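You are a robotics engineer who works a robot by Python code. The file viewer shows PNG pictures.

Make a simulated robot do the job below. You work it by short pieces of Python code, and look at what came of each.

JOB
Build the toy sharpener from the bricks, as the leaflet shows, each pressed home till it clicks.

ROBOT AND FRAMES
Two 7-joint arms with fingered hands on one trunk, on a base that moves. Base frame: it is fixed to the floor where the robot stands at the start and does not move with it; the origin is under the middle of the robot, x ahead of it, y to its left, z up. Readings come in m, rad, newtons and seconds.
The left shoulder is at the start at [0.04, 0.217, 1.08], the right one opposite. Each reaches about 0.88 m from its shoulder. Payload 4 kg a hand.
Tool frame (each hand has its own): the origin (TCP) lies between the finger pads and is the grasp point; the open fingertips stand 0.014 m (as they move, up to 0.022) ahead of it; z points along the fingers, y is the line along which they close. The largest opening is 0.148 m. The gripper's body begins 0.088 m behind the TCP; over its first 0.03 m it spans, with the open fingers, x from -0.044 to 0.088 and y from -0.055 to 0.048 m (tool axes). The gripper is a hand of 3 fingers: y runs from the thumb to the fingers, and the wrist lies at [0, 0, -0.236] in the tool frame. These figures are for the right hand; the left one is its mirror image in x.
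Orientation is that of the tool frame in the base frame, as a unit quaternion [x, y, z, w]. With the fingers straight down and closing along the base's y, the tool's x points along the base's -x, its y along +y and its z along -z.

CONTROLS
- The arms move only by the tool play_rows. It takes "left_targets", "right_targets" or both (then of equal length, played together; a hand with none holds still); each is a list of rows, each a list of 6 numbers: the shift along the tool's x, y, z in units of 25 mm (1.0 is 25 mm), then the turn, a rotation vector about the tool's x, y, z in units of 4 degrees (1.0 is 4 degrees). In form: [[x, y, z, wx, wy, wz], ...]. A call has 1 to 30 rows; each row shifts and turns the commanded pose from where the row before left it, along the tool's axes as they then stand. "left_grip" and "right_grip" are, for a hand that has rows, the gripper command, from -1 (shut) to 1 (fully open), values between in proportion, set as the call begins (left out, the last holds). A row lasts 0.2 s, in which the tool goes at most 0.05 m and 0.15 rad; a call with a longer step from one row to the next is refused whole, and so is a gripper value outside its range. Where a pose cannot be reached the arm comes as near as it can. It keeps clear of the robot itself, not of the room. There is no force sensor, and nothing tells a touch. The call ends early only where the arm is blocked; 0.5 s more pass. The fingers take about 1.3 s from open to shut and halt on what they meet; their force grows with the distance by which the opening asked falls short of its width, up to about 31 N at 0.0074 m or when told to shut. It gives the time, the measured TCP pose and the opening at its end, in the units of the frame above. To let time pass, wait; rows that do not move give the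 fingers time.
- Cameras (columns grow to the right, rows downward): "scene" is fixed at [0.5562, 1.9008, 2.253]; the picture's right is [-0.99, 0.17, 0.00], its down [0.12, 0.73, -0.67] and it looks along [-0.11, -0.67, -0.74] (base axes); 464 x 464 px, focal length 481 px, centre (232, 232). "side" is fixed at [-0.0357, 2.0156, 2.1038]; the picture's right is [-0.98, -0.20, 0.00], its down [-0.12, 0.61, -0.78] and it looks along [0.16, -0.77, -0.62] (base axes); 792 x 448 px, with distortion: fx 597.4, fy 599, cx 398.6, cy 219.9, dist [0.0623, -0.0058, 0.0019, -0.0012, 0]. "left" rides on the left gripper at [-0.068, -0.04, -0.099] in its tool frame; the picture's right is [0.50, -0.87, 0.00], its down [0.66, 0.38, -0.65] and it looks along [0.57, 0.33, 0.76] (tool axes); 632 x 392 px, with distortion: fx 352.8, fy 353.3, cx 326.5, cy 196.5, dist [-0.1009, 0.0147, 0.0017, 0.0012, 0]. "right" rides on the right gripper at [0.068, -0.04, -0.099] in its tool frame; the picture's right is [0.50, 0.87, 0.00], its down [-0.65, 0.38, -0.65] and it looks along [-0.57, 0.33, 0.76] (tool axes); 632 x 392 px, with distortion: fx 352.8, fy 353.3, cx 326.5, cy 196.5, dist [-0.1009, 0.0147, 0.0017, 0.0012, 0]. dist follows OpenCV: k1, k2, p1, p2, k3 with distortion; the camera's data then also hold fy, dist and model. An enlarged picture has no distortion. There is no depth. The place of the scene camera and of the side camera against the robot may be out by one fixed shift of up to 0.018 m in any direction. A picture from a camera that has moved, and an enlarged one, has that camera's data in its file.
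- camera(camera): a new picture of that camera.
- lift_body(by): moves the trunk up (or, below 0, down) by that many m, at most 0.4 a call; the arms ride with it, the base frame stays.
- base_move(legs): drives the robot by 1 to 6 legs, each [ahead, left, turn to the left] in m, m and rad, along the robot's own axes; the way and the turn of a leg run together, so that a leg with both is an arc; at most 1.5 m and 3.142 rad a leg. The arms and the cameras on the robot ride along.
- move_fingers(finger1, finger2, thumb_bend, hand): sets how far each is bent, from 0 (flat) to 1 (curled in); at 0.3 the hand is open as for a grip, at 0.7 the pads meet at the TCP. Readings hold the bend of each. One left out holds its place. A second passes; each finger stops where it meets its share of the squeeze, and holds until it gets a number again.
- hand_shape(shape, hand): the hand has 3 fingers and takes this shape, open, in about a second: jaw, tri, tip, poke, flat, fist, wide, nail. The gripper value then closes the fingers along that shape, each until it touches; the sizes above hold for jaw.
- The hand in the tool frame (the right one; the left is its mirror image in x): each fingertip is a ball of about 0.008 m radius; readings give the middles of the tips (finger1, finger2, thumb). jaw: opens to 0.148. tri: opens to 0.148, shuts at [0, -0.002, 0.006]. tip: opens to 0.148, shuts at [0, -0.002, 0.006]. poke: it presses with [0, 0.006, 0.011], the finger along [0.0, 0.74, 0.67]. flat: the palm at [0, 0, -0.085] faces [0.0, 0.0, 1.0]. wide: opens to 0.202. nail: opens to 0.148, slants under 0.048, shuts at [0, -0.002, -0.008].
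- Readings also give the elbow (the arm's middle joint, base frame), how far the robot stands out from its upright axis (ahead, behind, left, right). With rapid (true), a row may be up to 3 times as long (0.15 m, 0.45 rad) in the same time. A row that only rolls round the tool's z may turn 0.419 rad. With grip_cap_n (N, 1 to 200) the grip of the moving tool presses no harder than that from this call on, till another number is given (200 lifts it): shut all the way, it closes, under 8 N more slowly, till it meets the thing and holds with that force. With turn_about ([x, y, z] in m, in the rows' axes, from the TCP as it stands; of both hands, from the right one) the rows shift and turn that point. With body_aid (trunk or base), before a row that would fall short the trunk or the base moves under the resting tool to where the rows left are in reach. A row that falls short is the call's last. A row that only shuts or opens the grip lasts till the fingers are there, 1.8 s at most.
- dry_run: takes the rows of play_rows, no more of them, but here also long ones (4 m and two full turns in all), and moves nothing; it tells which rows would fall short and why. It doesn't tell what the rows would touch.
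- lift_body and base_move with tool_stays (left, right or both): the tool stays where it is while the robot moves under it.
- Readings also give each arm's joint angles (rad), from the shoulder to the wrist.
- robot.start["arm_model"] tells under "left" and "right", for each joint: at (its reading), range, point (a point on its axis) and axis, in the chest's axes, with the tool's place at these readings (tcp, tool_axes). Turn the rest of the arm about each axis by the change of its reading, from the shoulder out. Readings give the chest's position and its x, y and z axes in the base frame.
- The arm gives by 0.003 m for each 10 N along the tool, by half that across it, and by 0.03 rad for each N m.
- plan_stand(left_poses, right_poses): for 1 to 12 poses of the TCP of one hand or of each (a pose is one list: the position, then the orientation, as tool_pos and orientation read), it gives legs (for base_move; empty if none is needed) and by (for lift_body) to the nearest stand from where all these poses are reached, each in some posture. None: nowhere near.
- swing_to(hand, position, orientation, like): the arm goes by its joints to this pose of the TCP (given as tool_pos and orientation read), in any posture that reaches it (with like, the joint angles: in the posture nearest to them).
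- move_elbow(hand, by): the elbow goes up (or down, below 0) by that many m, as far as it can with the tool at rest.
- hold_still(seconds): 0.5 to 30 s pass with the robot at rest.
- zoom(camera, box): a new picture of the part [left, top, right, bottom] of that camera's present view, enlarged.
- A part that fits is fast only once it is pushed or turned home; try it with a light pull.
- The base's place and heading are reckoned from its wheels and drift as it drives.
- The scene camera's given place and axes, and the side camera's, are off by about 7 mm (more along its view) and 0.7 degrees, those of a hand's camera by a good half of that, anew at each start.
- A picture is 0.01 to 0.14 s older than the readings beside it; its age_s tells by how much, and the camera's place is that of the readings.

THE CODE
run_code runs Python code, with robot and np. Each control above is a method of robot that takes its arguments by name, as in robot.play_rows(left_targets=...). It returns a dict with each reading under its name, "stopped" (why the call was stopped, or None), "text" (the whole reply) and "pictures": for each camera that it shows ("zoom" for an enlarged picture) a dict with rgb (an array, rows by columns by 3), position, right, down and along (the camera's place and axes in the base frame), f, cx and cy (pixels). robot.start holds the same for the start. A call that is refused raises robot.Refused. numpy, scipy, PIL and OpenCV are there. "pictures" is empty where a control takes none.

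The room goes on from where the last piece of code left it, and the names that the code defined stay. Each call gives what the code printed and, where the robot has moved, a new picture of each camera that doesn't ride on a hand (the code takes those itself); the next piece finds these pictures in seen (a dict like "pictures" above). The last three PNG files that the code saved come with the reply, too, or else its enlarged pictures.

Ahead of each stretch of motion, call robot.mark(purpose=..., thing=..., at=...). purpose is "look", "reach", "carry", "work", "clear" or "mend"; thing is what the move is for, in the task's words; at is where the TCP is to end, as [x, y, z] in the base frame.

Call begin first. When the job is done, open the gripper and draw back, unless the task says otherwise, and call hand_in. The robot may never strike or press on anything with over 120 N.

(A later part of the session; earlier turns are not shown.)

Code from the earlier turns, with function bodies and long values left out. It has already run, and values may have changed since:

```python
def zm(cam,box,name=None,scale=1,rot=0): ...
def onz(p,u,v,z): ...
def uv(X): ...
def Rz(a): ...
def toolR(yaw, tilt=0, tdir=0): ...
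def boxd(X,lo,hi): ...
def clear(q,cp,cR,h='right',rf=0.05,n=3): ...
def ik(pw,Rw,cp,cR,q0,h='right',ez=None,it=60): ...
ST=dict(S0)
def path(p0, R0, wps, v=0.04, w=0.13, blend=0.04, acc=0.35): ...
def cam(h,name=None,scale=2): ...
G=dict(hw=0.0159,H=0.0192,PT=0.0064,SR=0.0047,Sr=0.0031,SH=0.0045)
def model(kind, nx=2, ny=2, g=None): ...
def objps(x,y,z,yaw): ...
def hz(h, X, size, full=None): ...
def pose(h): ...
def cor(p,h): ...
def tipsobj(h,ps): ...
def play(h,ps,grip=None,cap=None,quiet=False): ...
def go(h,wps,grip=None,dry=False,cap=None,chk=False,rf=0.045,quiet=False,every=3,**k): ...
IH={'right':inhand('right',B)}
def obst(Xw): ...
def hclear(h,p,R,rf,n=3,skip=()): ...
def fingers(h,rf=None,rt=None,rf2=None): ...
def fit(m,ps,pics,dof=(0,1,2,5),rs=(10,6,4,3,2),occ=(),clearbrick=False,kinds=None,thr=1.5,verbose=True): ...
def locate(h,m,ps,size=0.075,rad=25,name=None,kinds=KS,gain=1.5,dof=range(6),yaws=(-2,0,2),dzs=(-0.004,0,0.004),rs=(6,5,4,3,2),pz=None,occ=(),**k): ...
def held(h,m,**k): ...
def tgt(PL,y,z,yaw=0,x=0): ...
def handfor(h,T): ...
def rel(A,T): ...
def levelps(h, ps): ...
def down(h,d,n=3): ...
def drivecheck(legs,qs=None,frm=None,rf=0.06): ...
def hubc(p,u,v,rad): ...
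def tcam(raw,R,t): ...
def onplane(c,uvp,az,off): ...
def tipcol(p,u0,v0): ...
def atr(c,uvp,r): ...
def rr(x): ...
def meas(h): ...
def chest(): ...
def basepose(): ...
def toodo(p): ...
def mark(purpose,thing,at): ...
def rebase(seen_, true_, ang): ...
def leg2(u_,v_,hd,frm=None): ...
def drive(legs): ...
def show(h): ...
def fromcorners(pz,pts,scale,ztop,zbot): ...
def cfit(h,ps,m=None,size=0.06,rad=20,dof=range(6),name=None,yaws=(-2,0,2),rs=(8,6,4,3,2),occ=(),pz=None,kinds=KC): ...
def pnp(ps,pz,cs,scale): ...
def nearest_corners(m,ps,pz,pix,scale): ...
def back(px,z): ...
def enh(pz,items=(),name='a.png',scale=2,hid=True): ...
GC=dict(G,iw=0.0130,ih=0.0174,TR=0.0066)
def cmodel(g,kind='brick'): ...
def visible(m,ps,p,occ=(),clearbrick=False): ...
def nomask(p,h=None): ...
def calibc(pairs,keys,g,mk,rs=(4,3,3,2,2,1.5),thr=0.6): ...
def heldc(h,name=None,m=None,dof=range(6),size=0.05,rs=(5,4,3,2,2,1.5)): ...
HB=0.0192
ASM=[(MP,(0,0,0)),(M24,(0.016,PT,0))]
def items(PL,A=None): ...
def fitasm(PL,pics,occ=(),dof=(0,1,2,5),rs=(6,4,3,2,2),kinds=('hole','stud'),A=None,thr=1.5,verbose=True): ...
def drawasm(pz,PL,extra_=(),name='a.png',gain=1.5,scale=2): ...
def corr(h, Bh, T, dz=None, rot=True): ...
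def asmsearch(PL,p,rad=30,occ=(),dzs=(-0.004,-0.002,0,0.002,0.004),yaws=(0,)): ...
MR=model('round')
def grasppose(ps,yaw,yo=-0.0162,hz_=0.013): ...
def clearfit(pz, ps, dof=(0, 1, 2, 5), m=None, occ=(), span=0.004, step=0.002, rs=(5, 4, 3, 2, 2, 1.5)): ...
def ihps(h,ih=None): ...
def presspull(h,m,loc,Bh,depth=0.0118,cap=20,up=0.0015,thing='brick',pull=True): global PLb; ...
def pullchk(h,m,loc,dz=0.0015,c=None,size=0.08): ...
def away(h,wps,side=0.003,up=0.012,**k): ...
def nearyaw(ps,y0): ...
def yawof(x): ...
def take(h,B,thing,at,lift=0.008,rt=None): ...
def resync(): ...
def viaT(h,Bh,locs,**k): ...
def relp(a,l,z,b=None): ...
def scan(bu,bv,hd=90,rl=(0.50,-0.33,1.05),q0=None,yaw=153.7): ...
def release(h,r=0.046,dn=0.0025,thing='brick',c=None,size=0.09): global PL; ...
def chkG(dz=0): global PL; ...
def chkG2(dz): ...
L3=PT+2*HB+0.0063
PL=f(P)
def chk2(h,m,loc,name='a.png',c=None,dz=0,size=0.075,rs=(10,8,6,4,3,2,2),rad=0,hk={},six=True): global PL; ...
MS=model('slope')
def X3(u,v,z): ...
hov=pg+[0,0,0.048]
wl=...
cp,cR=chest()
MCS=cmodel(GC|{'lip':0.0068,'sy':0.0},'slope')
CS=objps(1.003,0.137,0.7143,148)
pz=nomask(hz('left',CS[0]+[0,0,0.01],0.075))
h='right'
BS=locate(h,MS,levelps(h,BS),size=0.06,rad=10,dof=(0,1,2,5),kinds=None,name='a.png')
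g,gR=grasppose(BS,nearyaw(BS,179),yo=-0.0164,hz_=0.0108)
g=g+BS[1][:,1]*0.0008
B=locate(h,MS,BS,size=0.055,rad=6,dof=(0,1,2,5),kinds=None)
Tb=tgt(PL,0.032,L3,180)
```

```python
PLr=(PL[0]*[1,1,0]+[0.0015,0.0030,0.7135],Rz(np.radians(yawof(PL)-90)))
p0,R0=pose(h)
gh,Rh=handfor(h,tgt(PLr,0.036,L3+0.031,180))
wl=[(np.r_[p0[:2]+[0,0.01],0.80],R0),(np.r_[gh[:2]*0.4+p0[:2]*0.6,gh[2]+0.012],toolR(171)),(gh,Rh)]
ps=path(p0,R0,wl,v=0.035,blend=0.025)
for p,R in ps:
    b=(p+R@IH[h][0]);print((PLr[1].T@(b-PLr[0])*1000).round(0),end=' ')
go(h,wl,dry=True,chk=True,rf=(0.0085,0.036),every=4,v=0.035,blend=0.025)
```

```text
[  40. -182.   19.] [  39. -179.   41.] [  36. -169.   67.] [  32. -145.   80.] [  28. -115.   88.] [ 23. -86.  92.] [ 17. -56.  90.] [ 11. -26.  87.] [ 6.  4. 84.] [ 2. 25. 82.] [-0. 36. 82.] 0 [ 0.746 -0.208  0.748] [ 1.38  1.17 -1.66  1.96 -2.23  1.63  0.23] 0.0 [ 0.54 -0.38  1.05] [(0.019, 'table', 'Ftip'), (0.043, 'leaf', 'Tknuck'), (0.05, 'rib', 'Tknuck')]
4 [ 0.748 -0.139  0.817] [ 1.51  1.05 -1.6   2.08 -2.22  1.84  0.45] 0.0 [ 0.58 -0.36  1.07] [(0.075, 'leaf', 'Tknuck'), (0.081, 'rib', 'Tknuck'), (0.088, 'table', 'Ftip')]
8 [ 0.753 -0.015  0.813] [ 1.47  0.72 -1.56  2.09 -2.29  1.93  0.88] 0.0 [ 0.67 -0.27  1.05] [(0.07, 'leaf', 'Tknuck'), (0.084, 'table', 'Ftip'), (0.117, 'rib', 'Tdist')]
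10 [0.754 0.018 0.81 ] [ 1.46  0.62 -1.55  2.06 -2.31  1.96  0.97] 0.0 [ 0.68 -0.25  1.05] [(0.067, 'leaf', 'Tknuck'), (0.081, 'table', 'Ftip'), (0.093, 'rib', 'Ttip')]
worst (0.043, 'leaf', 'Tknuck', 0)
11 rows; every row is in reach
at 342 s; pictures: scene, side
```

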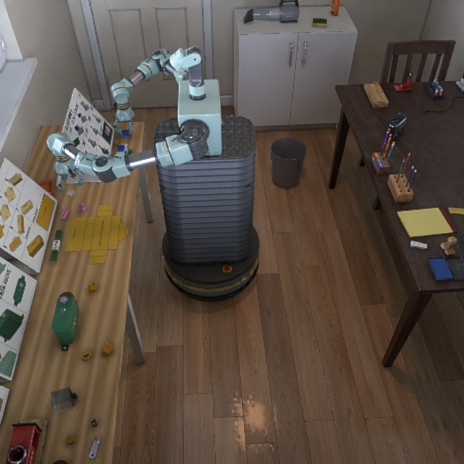

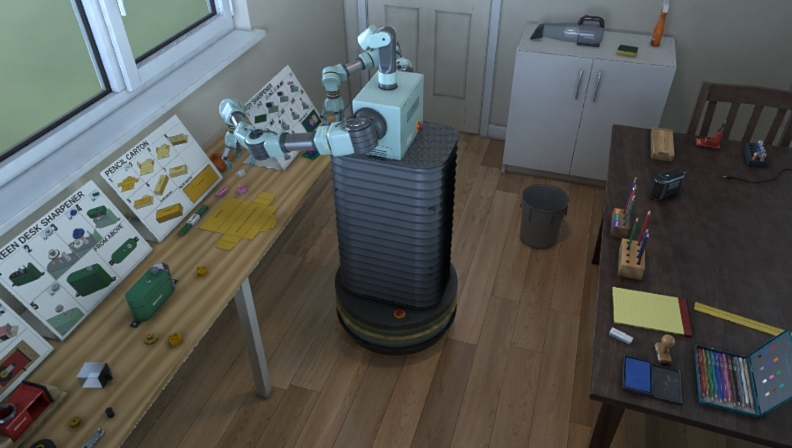

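```python
go(h,wl,v=0.035,blend=0.025)
PL=PLr;loc=(0.032,L3,180)
Bh=chk2(h,MS,loc,c=[0,0.0,0.062],size=0.085,rad=25,hk=dict(kinds=None,size=0.055))
```

```text
right uv [0.753 0.019 0.811] yaw 163.3 meas-cmd [-0.8  1.3  1. ] [0.19 0.32 0.16] w 0.0304 q [ 1.47  0.62 -1.55  2.08 -2.3   1.96  0.98] elb [ 0.68 -0.25  1.05] t 344.8
  in hand p=[ -1.42 -14.92  15.71] yaw=1.11 tilt=(1.39,-0.00) tips [[20.7, 7.7, 11.3], [19.7, -3.9, 11.9], [-21.6, 0.9, 9.8]]
asm n=[(0, 111), (6, 72), (7, 140)] med=0.27 in=0.96 p=[ 754.78 -103.15  715.24] yaw=71.17 tilt=(-0.40,0.15)
off [ 0.7  -5.94 28.97] mm, turn [ 0.19 -0.37  0.86] deg meas-cmd [-0.8  1.3  1. ]
at 345 s; pictures: scene, side, a.png
```

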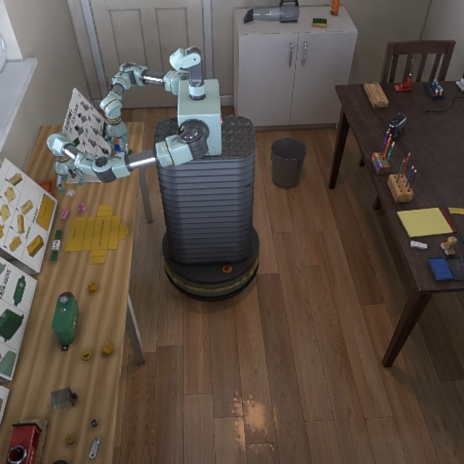

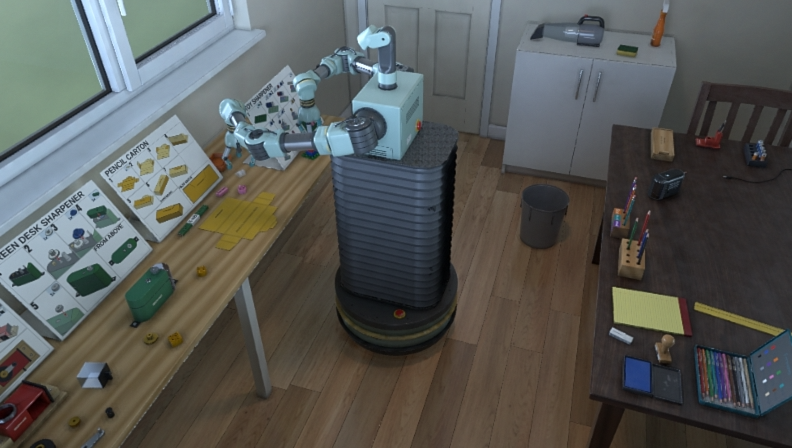

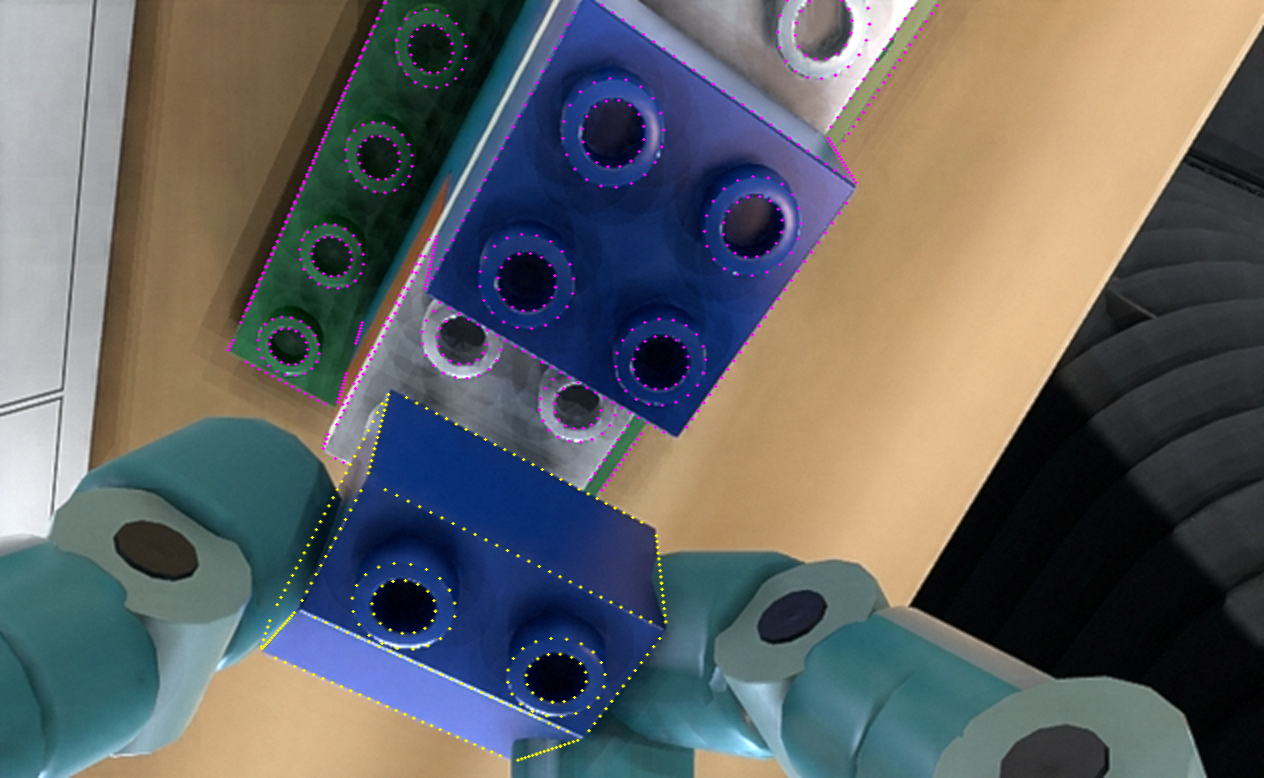

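```python
viaT(h,Bh,[(0.0345,L3+0.021,180),(0.0337,L3+0.0075,180)],v=0.011,blend=0.003)
Bh=chk2(h,MS,loc,c=[0,0.012,0.062],size=0.075,rad=8,hk=dict(kinds=None,size=0.055))
```

```text
right uv [0.753 0.016 0.791] yaw 162.2 meas-cmd [-0.7  2.4  2.2] [ 0.13  0.31 -0.03] w 0.0304 q [ 1.42  0.64 -1.56  2.08 -2.34  1.93  1.  ] elb [ 0.68 -0.25  1.03] t 346.1
  in hand p=[ -1.12 -15.05  15.35] yaw=1.10 tilt=(1.19,-0.25) tips [[20.9, 7.5, 10.8], [19.9, -4.1, 11.5], [-22.0, 0.5, 10.5]]
asm n=[(0, 85), (6, 54), (7, 139)] med=0.26 in=0.95 p=[ 754.4  -102.12  713.98] yaw=71.41 tilt=(-0.39,0.15)
off [-0.96 -0.55  9.13] mm, turn [ 0.2  -0.23 -0.23] deg meas-cmd [-0.7  2.4  2.2]
at 346 s; pictures: scene, side, a.png
```

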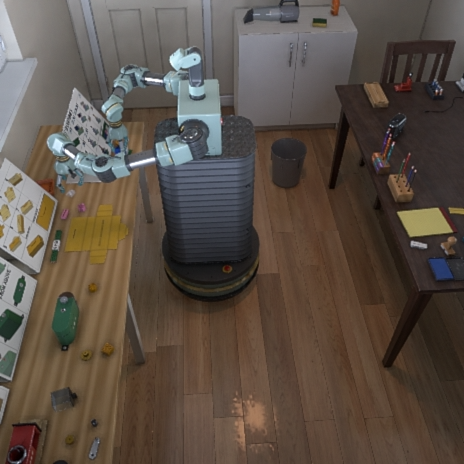

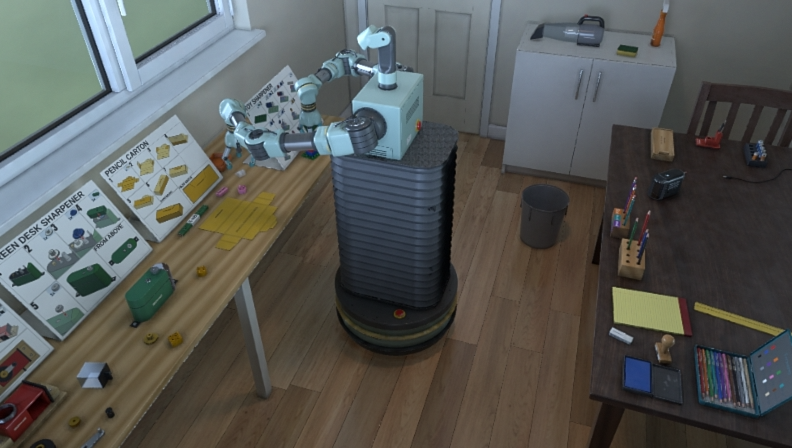

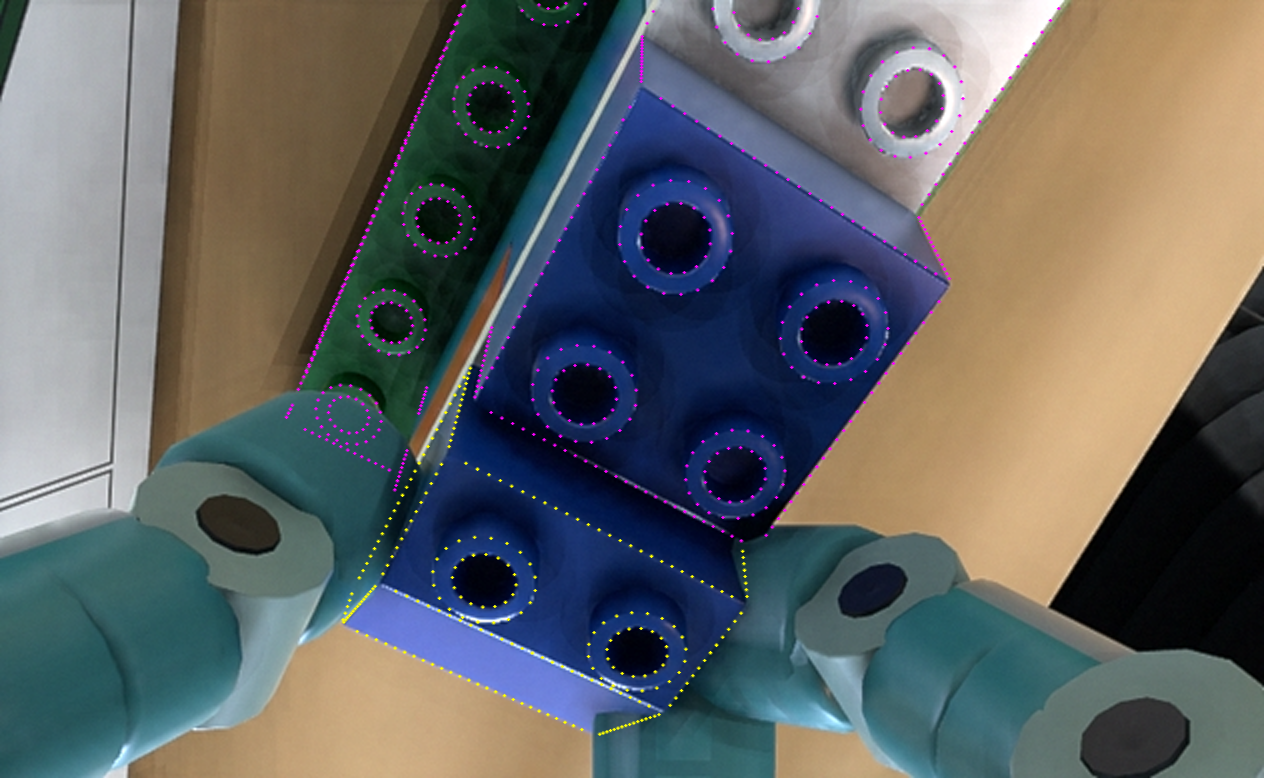

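```python
play(h,[corr(h,Bh,tgt(PL,y,L3+dz,180)) for y,dz in((0.0323,0.007),(0.0322,0.005),(0.0321,0.0035),(0.0321,0.0027))])
Bh=chk2(h,MS,loc,c=[0,0.012,0.062],size=0.075,rad=8,hk=dict(kinds=None,size=0.055))
```

```text
right uv [0.753 0.014 0.786] yaw 162.3 meas-cmd [0.2 0.4 3.4] [-0.06  0.11 -0.25] w 0.0304 q [ 1.41  0.64 -1.57  2.09 -2.36  1.92  1.02] elb [ 0.68 -0.25  1.03] t 347.2
  in hand p=[ -1.02 -15.53  15.09] yaw=1.49 tilt=(1.51,0.46) tips [[21.2, 7.5, 10.8], [20.3, -4.2, 11.4], [-21.7, 0.2, 9.9]]
asm n=[(0, 87), (6, 51), (7, 138)] med=0.21 in=0.96 p=[ 754.44 -102.01  713.18] yaw=71.69 tilt=(-0.17,0.05)
off [-0.41  0.08  3.75] mm, turn [-0.31  0.94 -0.67] deg meas-cmd [0.2 0.4 3.4]
at 347 s; pictures: scene, side, a.png
```

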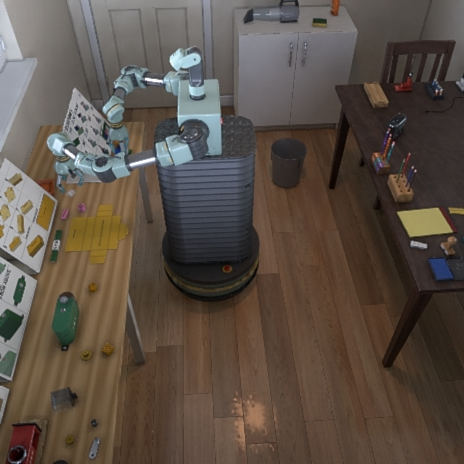

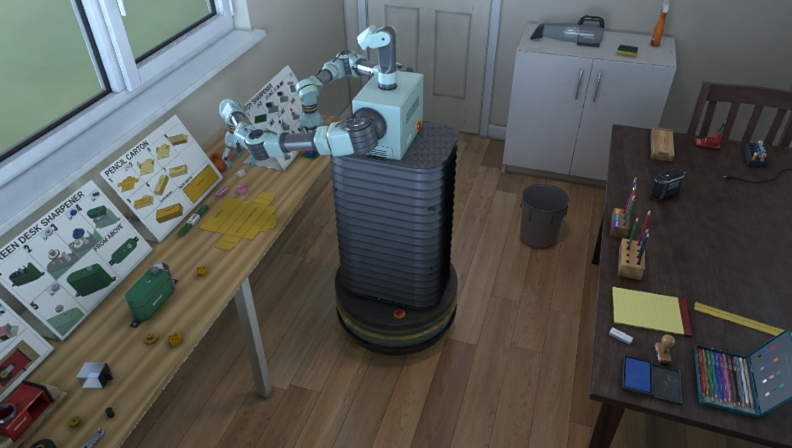

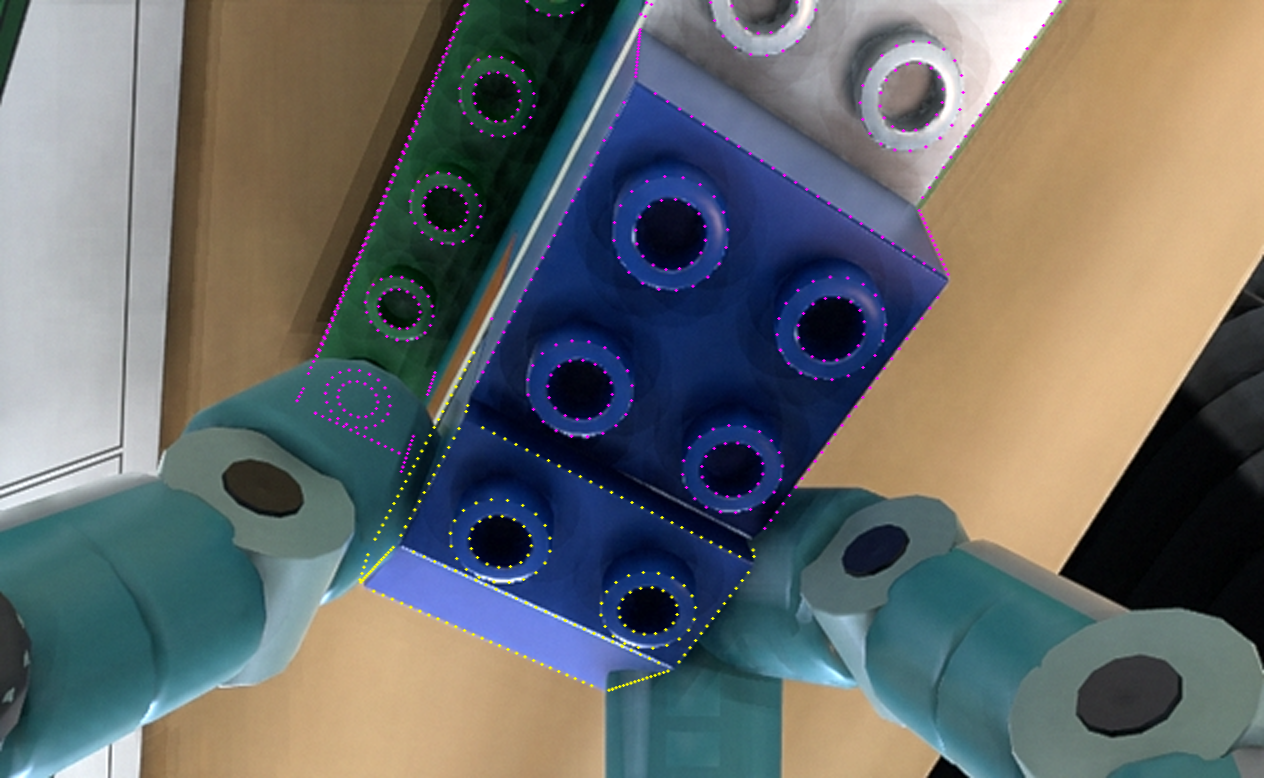

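```python
presspull(h,MS,loc,Bh,depth=0.0122,thing='blue slope brick')
P=pullchk(h,MS,loc,c=[0,0.012,0.062],size=0.075)
enh(presspull.pz,name='b.png',scale=2)
B=locate(h,MS,tgt(P,*loc),pz=pullchk.pz,rad=0,occ=items(P),kinds=None,dof=(0,1,2,5));print(rel(B,tgt(P,*loc)))
```

```text
pressed: meas-cmd [-0.6  0.4 10.5] [0.7, 0.71, 0.55]
right uv [0.752 0.014 0.784] yaw 162.3 meas-cmd [0.3 0.4 3.7] [-0.06  0.11 -0.25] w 0.0304 q [ 1.41  0.64 -1.57  2.09 -2.37  1.92  1.02] elb [ 0.68 -0.25  1.03] t 349.3
asm n=[(0, 79), (6, 54), (7, 139)] med=0.21 in=0.97 p=[ 753.94 -100.62  714.53] yaw=71.48 tilt=(-0.65,-0.97)
plate rose by 1.35 mm
brick fit n=36 med=0.11 in=1.00  off [-0.81  0.59  0.27] mm, turn [ 0.81  1.62 -0.64] deg
fit n=123 med=0.27 in=0.96 p=[763.44 -70.96 765.39] yaw=251.68 tilt=(-0.65,-0.98)
off [ 0.14 -0.14 -0.27] mm, turn [-0.  -0.   0.2] deg
at 349 s; pictures: scene, side, a.png, b.png
```

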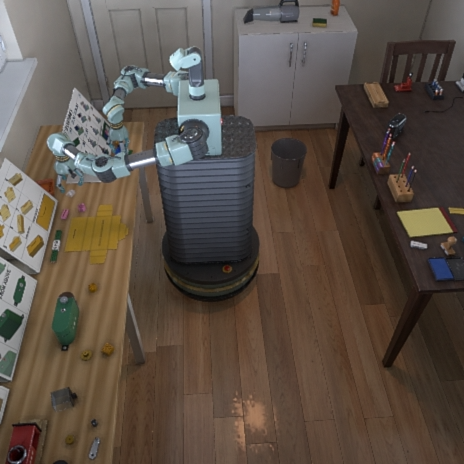

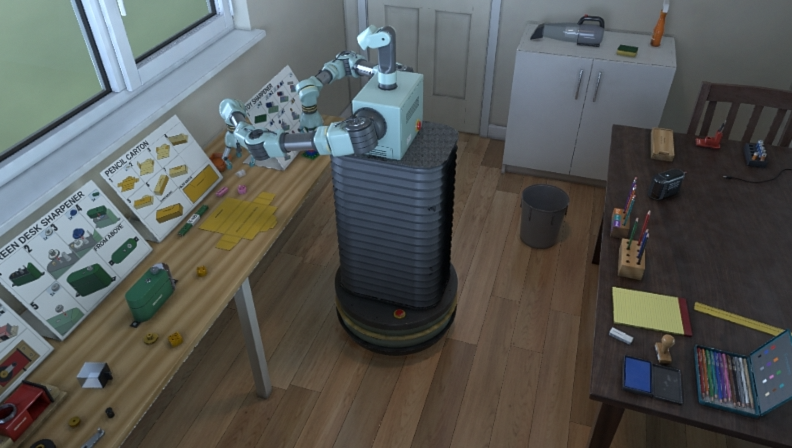

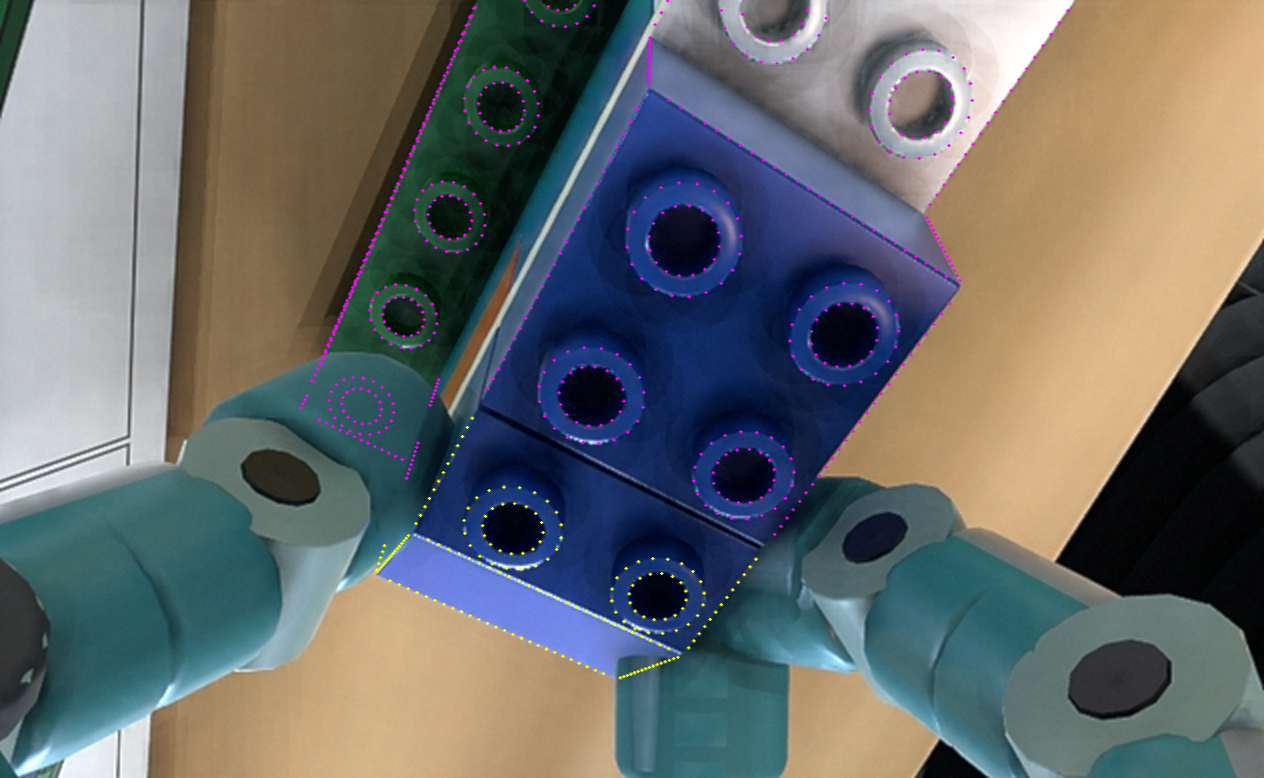

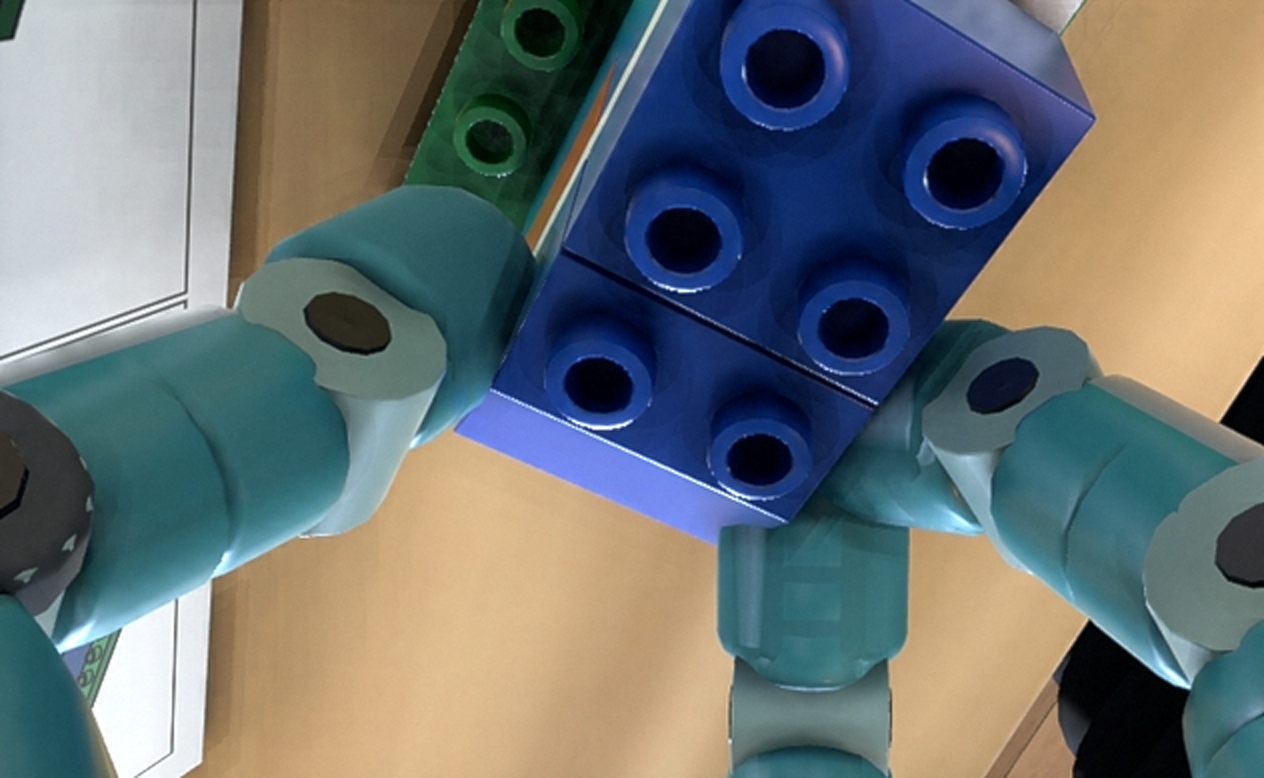

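```python
ASM.append((MS,loc))
release(h,thing='blue slope brick',c=[0,0.0,0.055],dn=0.002)
drawasm(release.pz,PL,name='a.png')
_obst0=obst
def obst(Xw):
    o=_obst0(Xw);L=(Xw-PL[0])@PL[1]
    o['model']=np.minimum(boxd(L,[-0.016,-0.048,0],[0.016,0.048,L3+HB+0.004]),boxd(L,[-0.032,-0.064,0],[0.032,0.064,0.010]))
    return o
YA=np.array([0.771,-0.2035,0.7143]);cp,cR=chest()
for hh in ('left','right'):
  for yaw in (96,126,156,186,216,246):
    R=toolR(yaw);p=YA+[0,0,0.0205]
    q,e,el=ik(p,R,cp,cR,np.array(ST[hh+'_joint angles']),hh,it=300);print(hh,yaw,q.round(2),round(e,4),uv(el).round(2),clear(q,cp,cR,hh,0.032,4))
```

```text
t 351.6 w 0.0775 [0.5, 0.5, 0.49] [[0.0394, 0.0233, 0.0065], [-0.0391, 0.0231, 0.0067], [0.0002, -0.0476, 0.0058]] []
asm n=[(0, 111), (6, 82), (7, 142), (8, 72)] med=0.25 in=0.97 p=[ 753.67 -101.6   713.54] yaw=71.26 tilt=(-0.11,-0.06)
[ 0.7602 -0.0196  0.7135]
left 96 [ 1.31 -0.4  -1.57  0.53 -2.36  1.76 -0.71] 0.2256 [0.69 0.21 1.  ] [(-0.034, 'leaf', 'hand'), (-0.009, 'table', 'Ftip'), (0.009, 'rib', 'Fknuck'), (0.013, 'model', 'Fdist')]
left 126 [ 1.31 -0.4  -1.57  0.53 -2.36  1.76 -0.19] 0.2255 [0.69 0.21 1.  ] [(-0.034, 'leaf', 'hand'), (-0.009, 'table', 'Ftip'), (-0.001, 'rib', 'Fknuck'), (0.022, 'model', 'Fdist')]
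left 156 [ 1.31 -0.4  -1.57  0.53 -2.36  1.77  0.33] 0.2254 [0.69 0.21 1.  ] [(-0.034, 'leaf', 'hand'), (-0.02, 'rib', 'cam'), (-0.009, 'table', 'Ftip'), (0.037, 'model', 'Fdist')]
left 186 [ 1.31 -0.4  -1.57  0.53 -2.36  1.77  0.86] 0.2253 [0.69 0.21 1.  ] [(-0.034, 'leaf', 'hand'), (-0.009, 'rib', 'cam'), (-0.009, 'table', 'Ftip'), (0.017, 'model', 'Fdist')]
left 216 [ 1.3  -0.4  -1.57  0.53 -2.36  1.77  1.38] 0.2253 [0.69 0.21 1.  ] [(-0.034, 'leaf', 'hand'), (-0.009, 'table', 'Ftip'), (0.009, 'rib', 'Tknuck'), (0.013, 'model', 'Fdist')]
left 246 [ 1.3  -0.4  -1.57  0.53 -2.36  1.77  1.9 ] 0.2253 [0.69 0.21 1.  ] [(-0.034, 'leaf', 'hand'), (-0.009, 'table', 'Ftip'), (-0.001, 'rib', 'Tknuck'), (0.022, 'model', 'Fdist')]
right 96 [ 1.15  0.91 -1.35  1.88 -2.44  1.87  1.7 ] 0.0 [ 0.6  -0.32  0.99] [(0.006, 'table', 'Ftip'), (0.008, 'leaf', 'Fdist'), (0.016, 'model', 'Ftip'), (0.031, 'rib', 'Ttip')]
right 126 [ 1.23  0.91 -1.46  1.88 -2.38  1.78  1.23] 0.0 [ 0.6  -0.33  1.  ] [(0.006, 'table', 'Ftip'), (0.012, 'leaf', 'Ttip'), (0.012, 'model', 'Ftip'), (0.02, 'rib', 'Tknuck')]
right 156 [ 1.3   0.92 -1.57  1.88 -2.31  1.71  0.75] 0.0 [ 0.61 -0.33  1.02] [(-0.004, 'model', 'Fknuck'), (0.004, 'leaf', 'Tknuck'), (0.006, 'table', 'Ftip'), (0.026, 'rib', 'Tknuck')]
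right 186 [ 1.38  0.91 -1.68  1.88 -2.25  1.63  0.27] 0.0 [ 0.61 -0.33  1.03] [(-0.003, 'model', 'Fknuck'), (0.002, 'leaf', 'Tknuck'), (0.006, 'table', 'Ftip'), (0.023, 'rib', 'cam')]
right 216 [ 1.45  0.91 -1.77  1.88 -2.2   1.56 -0.21] 0.0 [ 0.62 -0.33  1.05] [(0.001, 'leaf', 'cam'), (0.006, 'table', 'Ftip'), (0.014, 'rib', 'cam'), (0.016, 'model', 'Ftip')]
right 246 [ 1.51  0.9  -1.87  1.88 -2.15  1.49 -0.7 ] 0.0 [ 0.62 -0.32  1.06] [(-0.001, 'leaf', 'cam'), (0.006, 'table', 'Ftip'), (0.012, 'model', 'Ttip'), (0.018, 'rib', 'Fdist')]
at 352 s; pictures: scene, side, a.png
```

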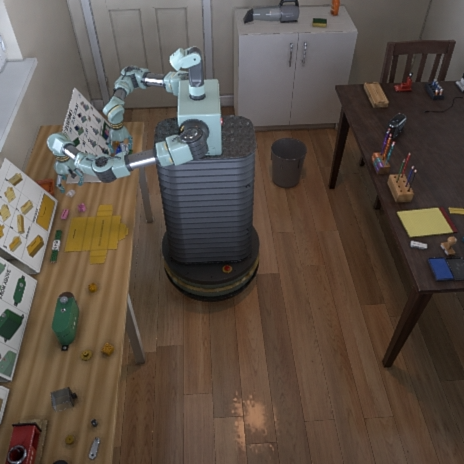

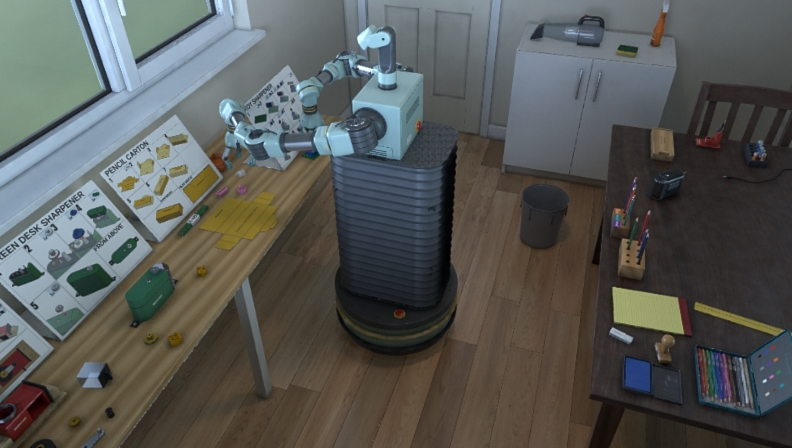

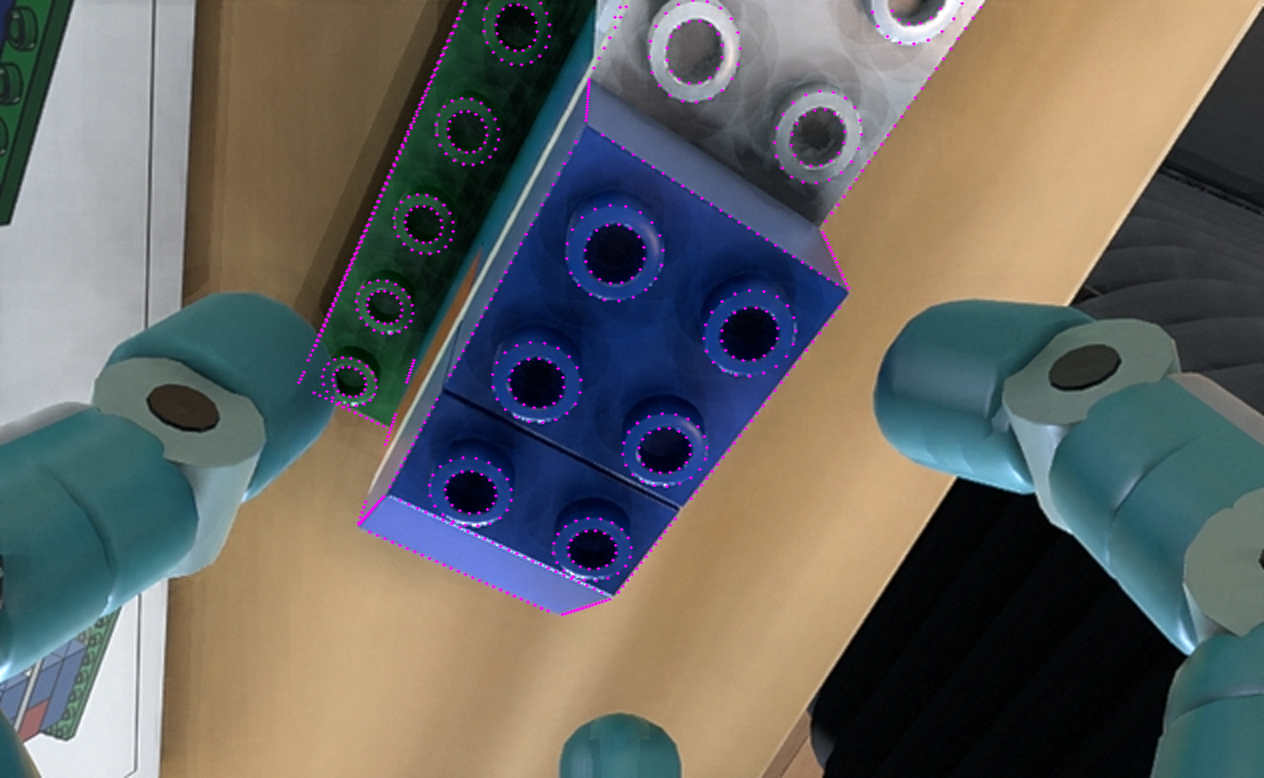

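```python
for yaw in (96,176,186,196):
    R=toolR(yaw);p=YA+R[:,1]*0.0162+[0,0,0.0185]
    q,e,el=ik(p,R,cp,cR,np.array(ST['right_joint angles']),'right',it=300);print(yaw,q.round(2),round(e,4),uv(el).round(2),clear(q,cp,cR,'right',(0.0085,0.043),4))
R=toolR(186);pA=YA+R[:,1]*0.0162+[0,0,0.0185];p0,R0=pose(h)
wl=[(p0+[0,0,0.045],R0),(np.r_[pA[:2]+[0,0.012],0.825],toolR(183)),(pA+[-0.002,-0.002,0.066],R)]
go(h,wl,dry=True,chk=True,rf=0.046,every=1,v=0.03,blend=0.02)
p=pose('left');Tc=tgt(PL,-0.032,L3,0);Rl=Tc[1]@Rz(np.radians(148-90)).T@p[1]
q,e,el=ik(Tc[0]+Rl[:,1]*0.0146+[0,0,0.016],Rl,cp,cR,[1.417,-0.216,-1.576,1.405,-2.36,1.899,0.792],'left',it=300);print(yawof(Rl),q.round(2),e,clear(q,cp,cR,'left',(0.0085,0.036),4))
```

```text
96 [ 1.14  0.88 -1.35  1.9  -2.47  1.88  1.74] 0.0 [ 0.61 -0.32  0.98] [(0.003, 'model', 'Ftip'), (0.004, 'table', 'Ftip'), (0.023, 'leaf', 'Fdist'), (0.034, 'rib', 'Ttip')]
176 [ 1.34  0.94 -1.64  1.94 -2.29  1.65  0.47] 0.0 [ 0.6  -0.33  1.03] [(0.004, 'table', 'Ftip'), (0.005, 'model', 'Fknuck'), (0.006, 'leaf', 'Ttip'), (0.046, 'rib', 'Tknuck')]
186 [ 1.37  0.95 -1.68  1.94 -2.27  1.63  0.3 ] 0.0 [ 0.6  -0.33  1.03] [(0.004, 'table', 'Ftip'), (0.007, 'leaf', 'Ttip'), (0.013, 'model', 'Fknuck'), (0.036, 'rib', 'cam')]
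196 [ 1.39  0.95 -1.71  1.93 -2.25  1.6   0.13] 0.0 [ 0.6  -0.34  1.04] [(0.004, 'table', 'Ftip'), (0.008, 'leaf', 'Ttip'), (0.021, 'model', 'Fknuck'), (0.026, 'rib', 'cam')]
0 [0.752 0.014 0.788] [ 1.41  0.64 -1.57  2.07 -2.36  1.91  1.  ] 0.0 [ 0.68 -0.25  1.03] [(0.006, 'model', 'Ttip'), (0.049, 'leaf', 'Ttip'), (0.058, 'table', 'Ftip')]
1 [0.752 0.013 0.807] [ 1.45  0.64 -1.55  2.08 -2.33  1.94  0.99] 0.0 [ 0.68 -0.25  1.05] [(0.012, 'model', 'Ttip'), (0.059, 'leaf', 'Ttip'), (0.077, 'table', 'Ftip')]
2 [0.754 0.001 0.823] [ 1.49  0.68 -1.55  2.09 -2.29  1.95  0.92] 0.0 [ 0.67 -0.26  1.06] [(0.024, 'model', 'Ftip'), (0.064, 'leaf', 'Ttip'), (0.093, 'table', 'Ftip')]
3 [ 0.758 -0.027  0.824] [ 1.5   0.75 -1.56  2.08 -2.26  1.92  0.78] 0.0 [ 0.66 -0.28  1.06] [(0.022, 'model', 'Ftip'), (0.061, 'leaf', 'Ttip'), (0.094, 'table', 'Ftip')]
4 [ 0.763 -0.055  0.824] [ 1.52  0.82 -1.58  2.07 -2.24  1.89  0.63] 0.0 [ 0.64 -0.3   1.07] [(0.022, 'model', 'Ftip'), (0.057, 'leaf', 'Ttip'), (0.095, 'table', 'Ftip')]
5 [ 0.767 -0.083  0.825] [ 1.54  0.89 -1.6   2.05 -2.21  1.86  0.47] 0.0 [ 0.62 -0.32  1.07] [(0.022, 'model', 'Ftip'), (0.054, 'leaf', 'Ttip'), (0.095, 'table', 'Ftip')]
6 [ 0.771 -0.108  0.82 ] [ 1.54  0.95 -1.62  2.02 -2.2   1.83  0.33] 0.0 [ 0.61 -0.33  1.07] [(0.019, 'model', 'Ftip'), (0.049, 'leaf', 'Ttip'), (0.083, 'rib', 'Ttip')]
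7 [ 0.771 -0.12   0.807] [ 1.52  0.97 -1.64  2.   -2.2   1.79  0.27] 0.0 [ 0.6  -0.34  1.07] [(0.016, 'model', 'Ftip'), (0.042, 'leaf', 'Ttip'), (0.071, 'rib', 'Ttip')]
8 [ 0.771 -0.125  0.799] [ 1.5   0.98 -1.65  2.   -2.21  1.77  0.25] 0.0 [ 0.6  -0.34  1.07] [(0.017, 'model', 'Ftip'), (0.038, 'leaf', 'Ttip'), (0.065, 'rib', 'Ttip')]
worst (0.006, 'model', 'Ttip', 0)
9 rows; every row is in reach
161.26265928269552 [ 1.36 -0.27 -1.54  1.31 -2.36  1.84  0.78] 1.986997965574328e-09 [(-0.006, 'model', 'Ftip'), (0.05, 'table', 'Ftip'), (0.065, 'leaf', 'Tknuck'), (0.096, 'rib', 'cam')]
at 352 s; pictures: scene, side
```

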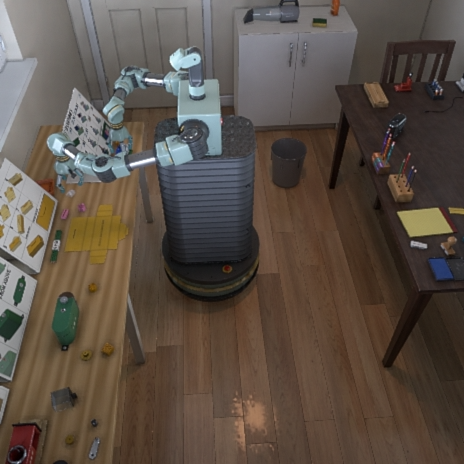

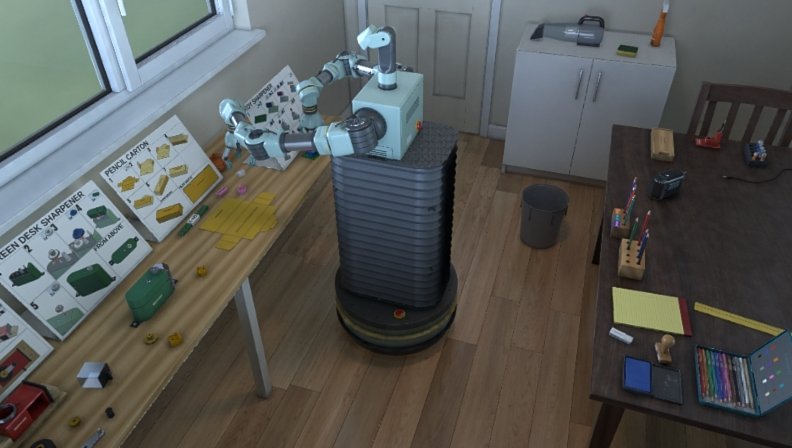

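```python
mark('reach','yellow round brick',pA)
go(h,wl,v=0.03,blend=0.02)
A0=objps(0.771,-0.2035,0.7135,6)
A=locate(h,MR,levelps(h,A0),size=0.075,rad=50,yaws=(-6,-3,0,3,6),dof=(0,1,2,5),kinds=['hole'],name='a.png')
full=cor(cam(h,'b.png',2),h)
```

```text
right uv [ 0.771 -0.121  0.802] yaw 186.0 meas-cmd [0.3 3.6 2.9] [ 0.32  0.17 -0.04] w 0.0761 q [ 1.51  0.98 -1.64  2.02 -2.21  1.78  0.26] elb [ 0.6  -0.34  1.07] t 353.9
fit n=64 med=0.36 in=1.00 p=[ 771.84 -212.29  713.12] yaw=5.55 tilt=(-0.17,0.32)
at 354 s; pictures: scene, side, a.png, b.png
```

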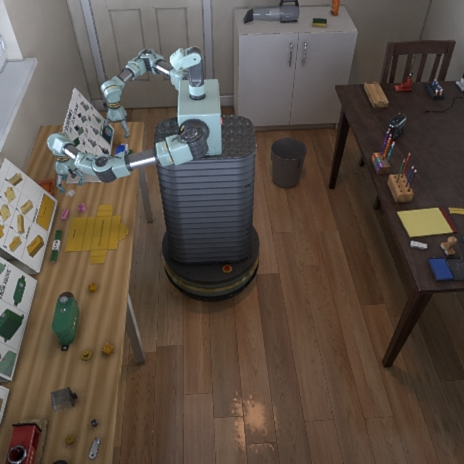

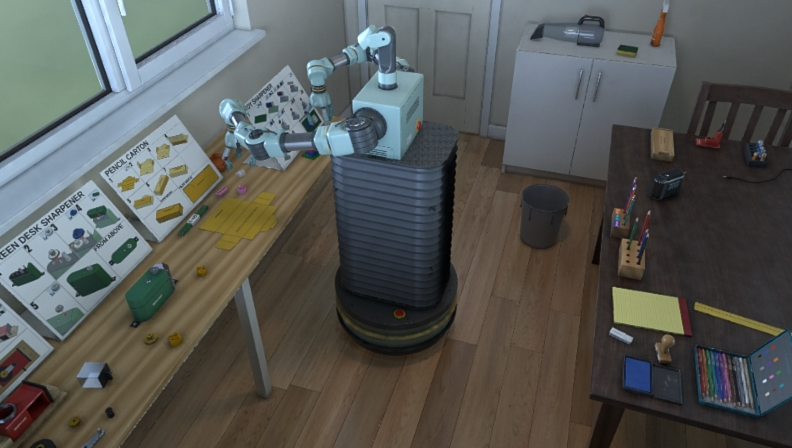

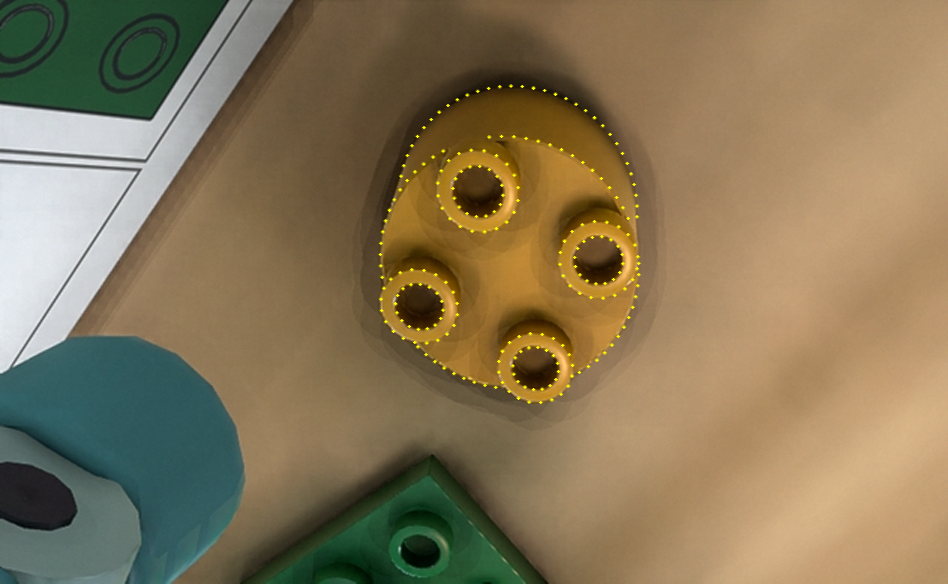

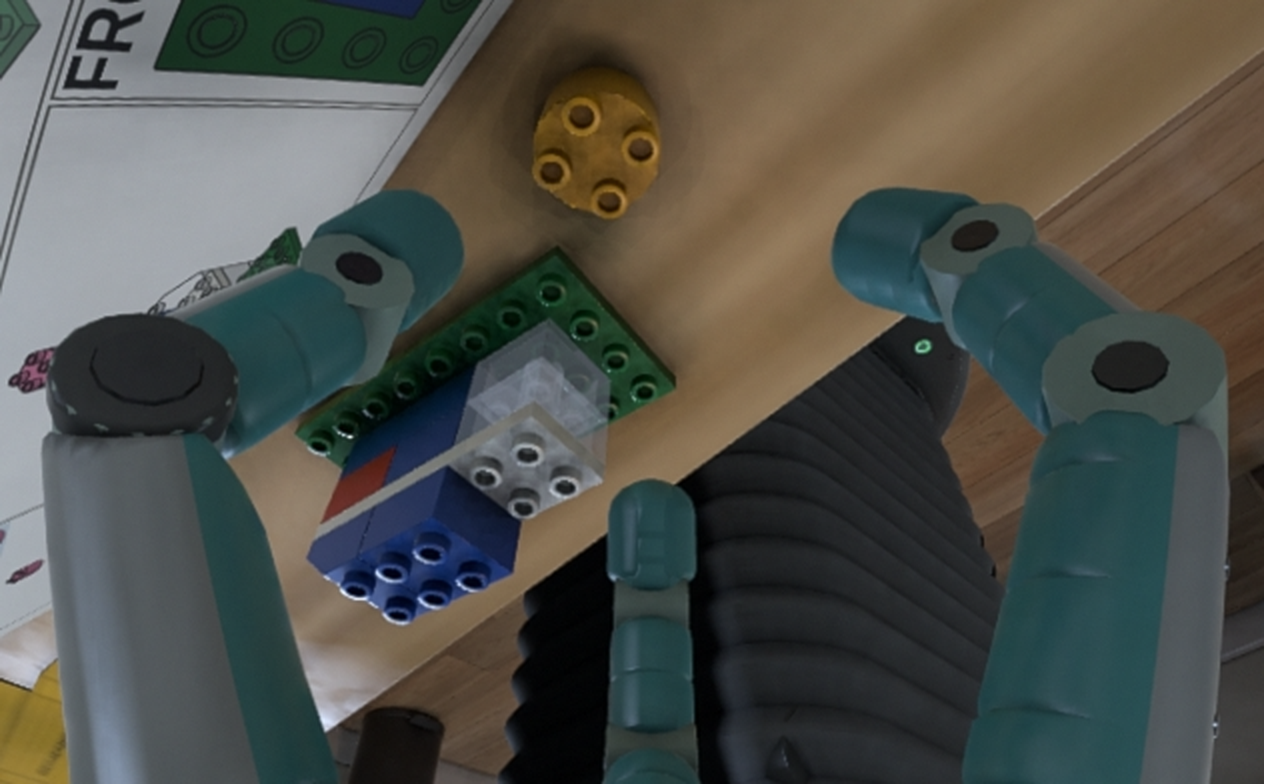

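```python
pz=locate.pz
for px in((296,2),(185,165),(75,333)): print(uv(onz(pz,px[0]/1.5,px[1]/1.5,0.7145)))
for hw in (0.0153,0.0155,0.0157,0.0159):
    m=model('round',g=dict(G,hw=hw));b=fit(m,A,[pz],rs=(4,3,2),dof=(0,1,2,5));print(hw,fit.score)
A=fit(MR,A,[pz],rs=(4,3,2),dof=(0,1,2,5));print(uv(A[0]))
for yaw in (180,186,192):
    R=toolR(yaw);p=A[0]+R[:,1]*0.0162+[0,0,0.0185]
    print(yaw,hclear(h,p,R,(0.0085,0.043),4))
```

```text
[ 0.8262 -0.1297  0.7145]
[ 0.8262 -0.1041  0.7145]
[ 0.8258 -0.0739  0.7145]
fit n=220 med=0.54 in=0.75 p=[ 771.97 -212.46  713.63] yaw=5.50 tilt=(-0.17,0.32)
0.0153 139
fit n=223 med=0.45 in=0.86 p=[ 771.88 -212.28  713.21] yaw=5.47 tilt=(-0.17,0.32)
0.0155 156
fit n=226 med=0.41 in=0.92 p=[ 771.76 -211.99  712.45] yaw=5.49 tilt=(-0.17,0.32)
0.0157 173
fit n=229 med=0.43 in=0.82 p=[ 771.57 -211.56  711.33] yaw=5.51 tilt=(-0.17,0.32)
0.0159 154
fit n=226 med=0.39 in=0.91 p=[ 771.7  -211.86  712.08] yaw=5.50 tilt=(-0.17,0.32)
[ 0.7901 -0.1273  0.7121]
180 [(0.002, 'table', 'Ftip'), (0.004, 'leaf', 'Ttip'), (0.015, 'model', 'Fknuck'), (0.039, 'rib', 'Tdist')]
186 [(0.002, 'table', 'Ftip'), (0.004, 'leaf', 'Ttip'), (0.02, 'model', 'Fknuck'), (0.036, 'rib', 'cam')]
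192 [(0.002, 'table', 'Ftip'), (0.005, 'leaf', 'Ttip'), (0.025, 'model', 'Fdist'), (0.029, 'rib', 'cam')]
at 354 s; pictures: none, as the robot has not moved
```

```python
g,gR=grasppose(A,186,yo=-0.0158,hz_=0.0125)
mark('reach','yellow round brick',g)
fingers(h,0.0085,0.0415)
go(h,[(g+[-0.002,0,0.035],gR),(g+[-0.0005,0,0.013],gR)],v=0.015,blend=0.008)
A=locate(h,MR,levelps(h,A),size=0.06,rad=15,dof=(0,1,2,5),kinds=None,name='a.png');print(tipsobj(h,A))
cam(h,'b.png',2);
```

```text
t 355.3 w 0.0391 [0.64, 0.64, 0.51] [[15.2, 8.6, 8.0], [-14.9, 7.6, 7.7], [-0.5, -43.7, 6.2]] []
right uv [ 0.774 -0.13   0.745] yaw 186.0 meas-cmd [0.  0.2 1.8] [ 0.16  0.17 -0.04] w 0.0339 q [ 1.39  0.98 -1.66  1.96 -2.26  1.67  0.27] elb [ 0.6  -0.34  1.04] t 357.0
fit n=221 med=0.43 in=0.82 p=[ 770.76 -209.45  712.98] yaw=5.39 tilt=(-0.17,0.16)
[[ 11.7 -20.3  24.3]
 [ -6.  -20.6  25. ]
 [  1.7  28.2  24.3]]
at 357 s; pictures: scene, side, a.png, b.png
```

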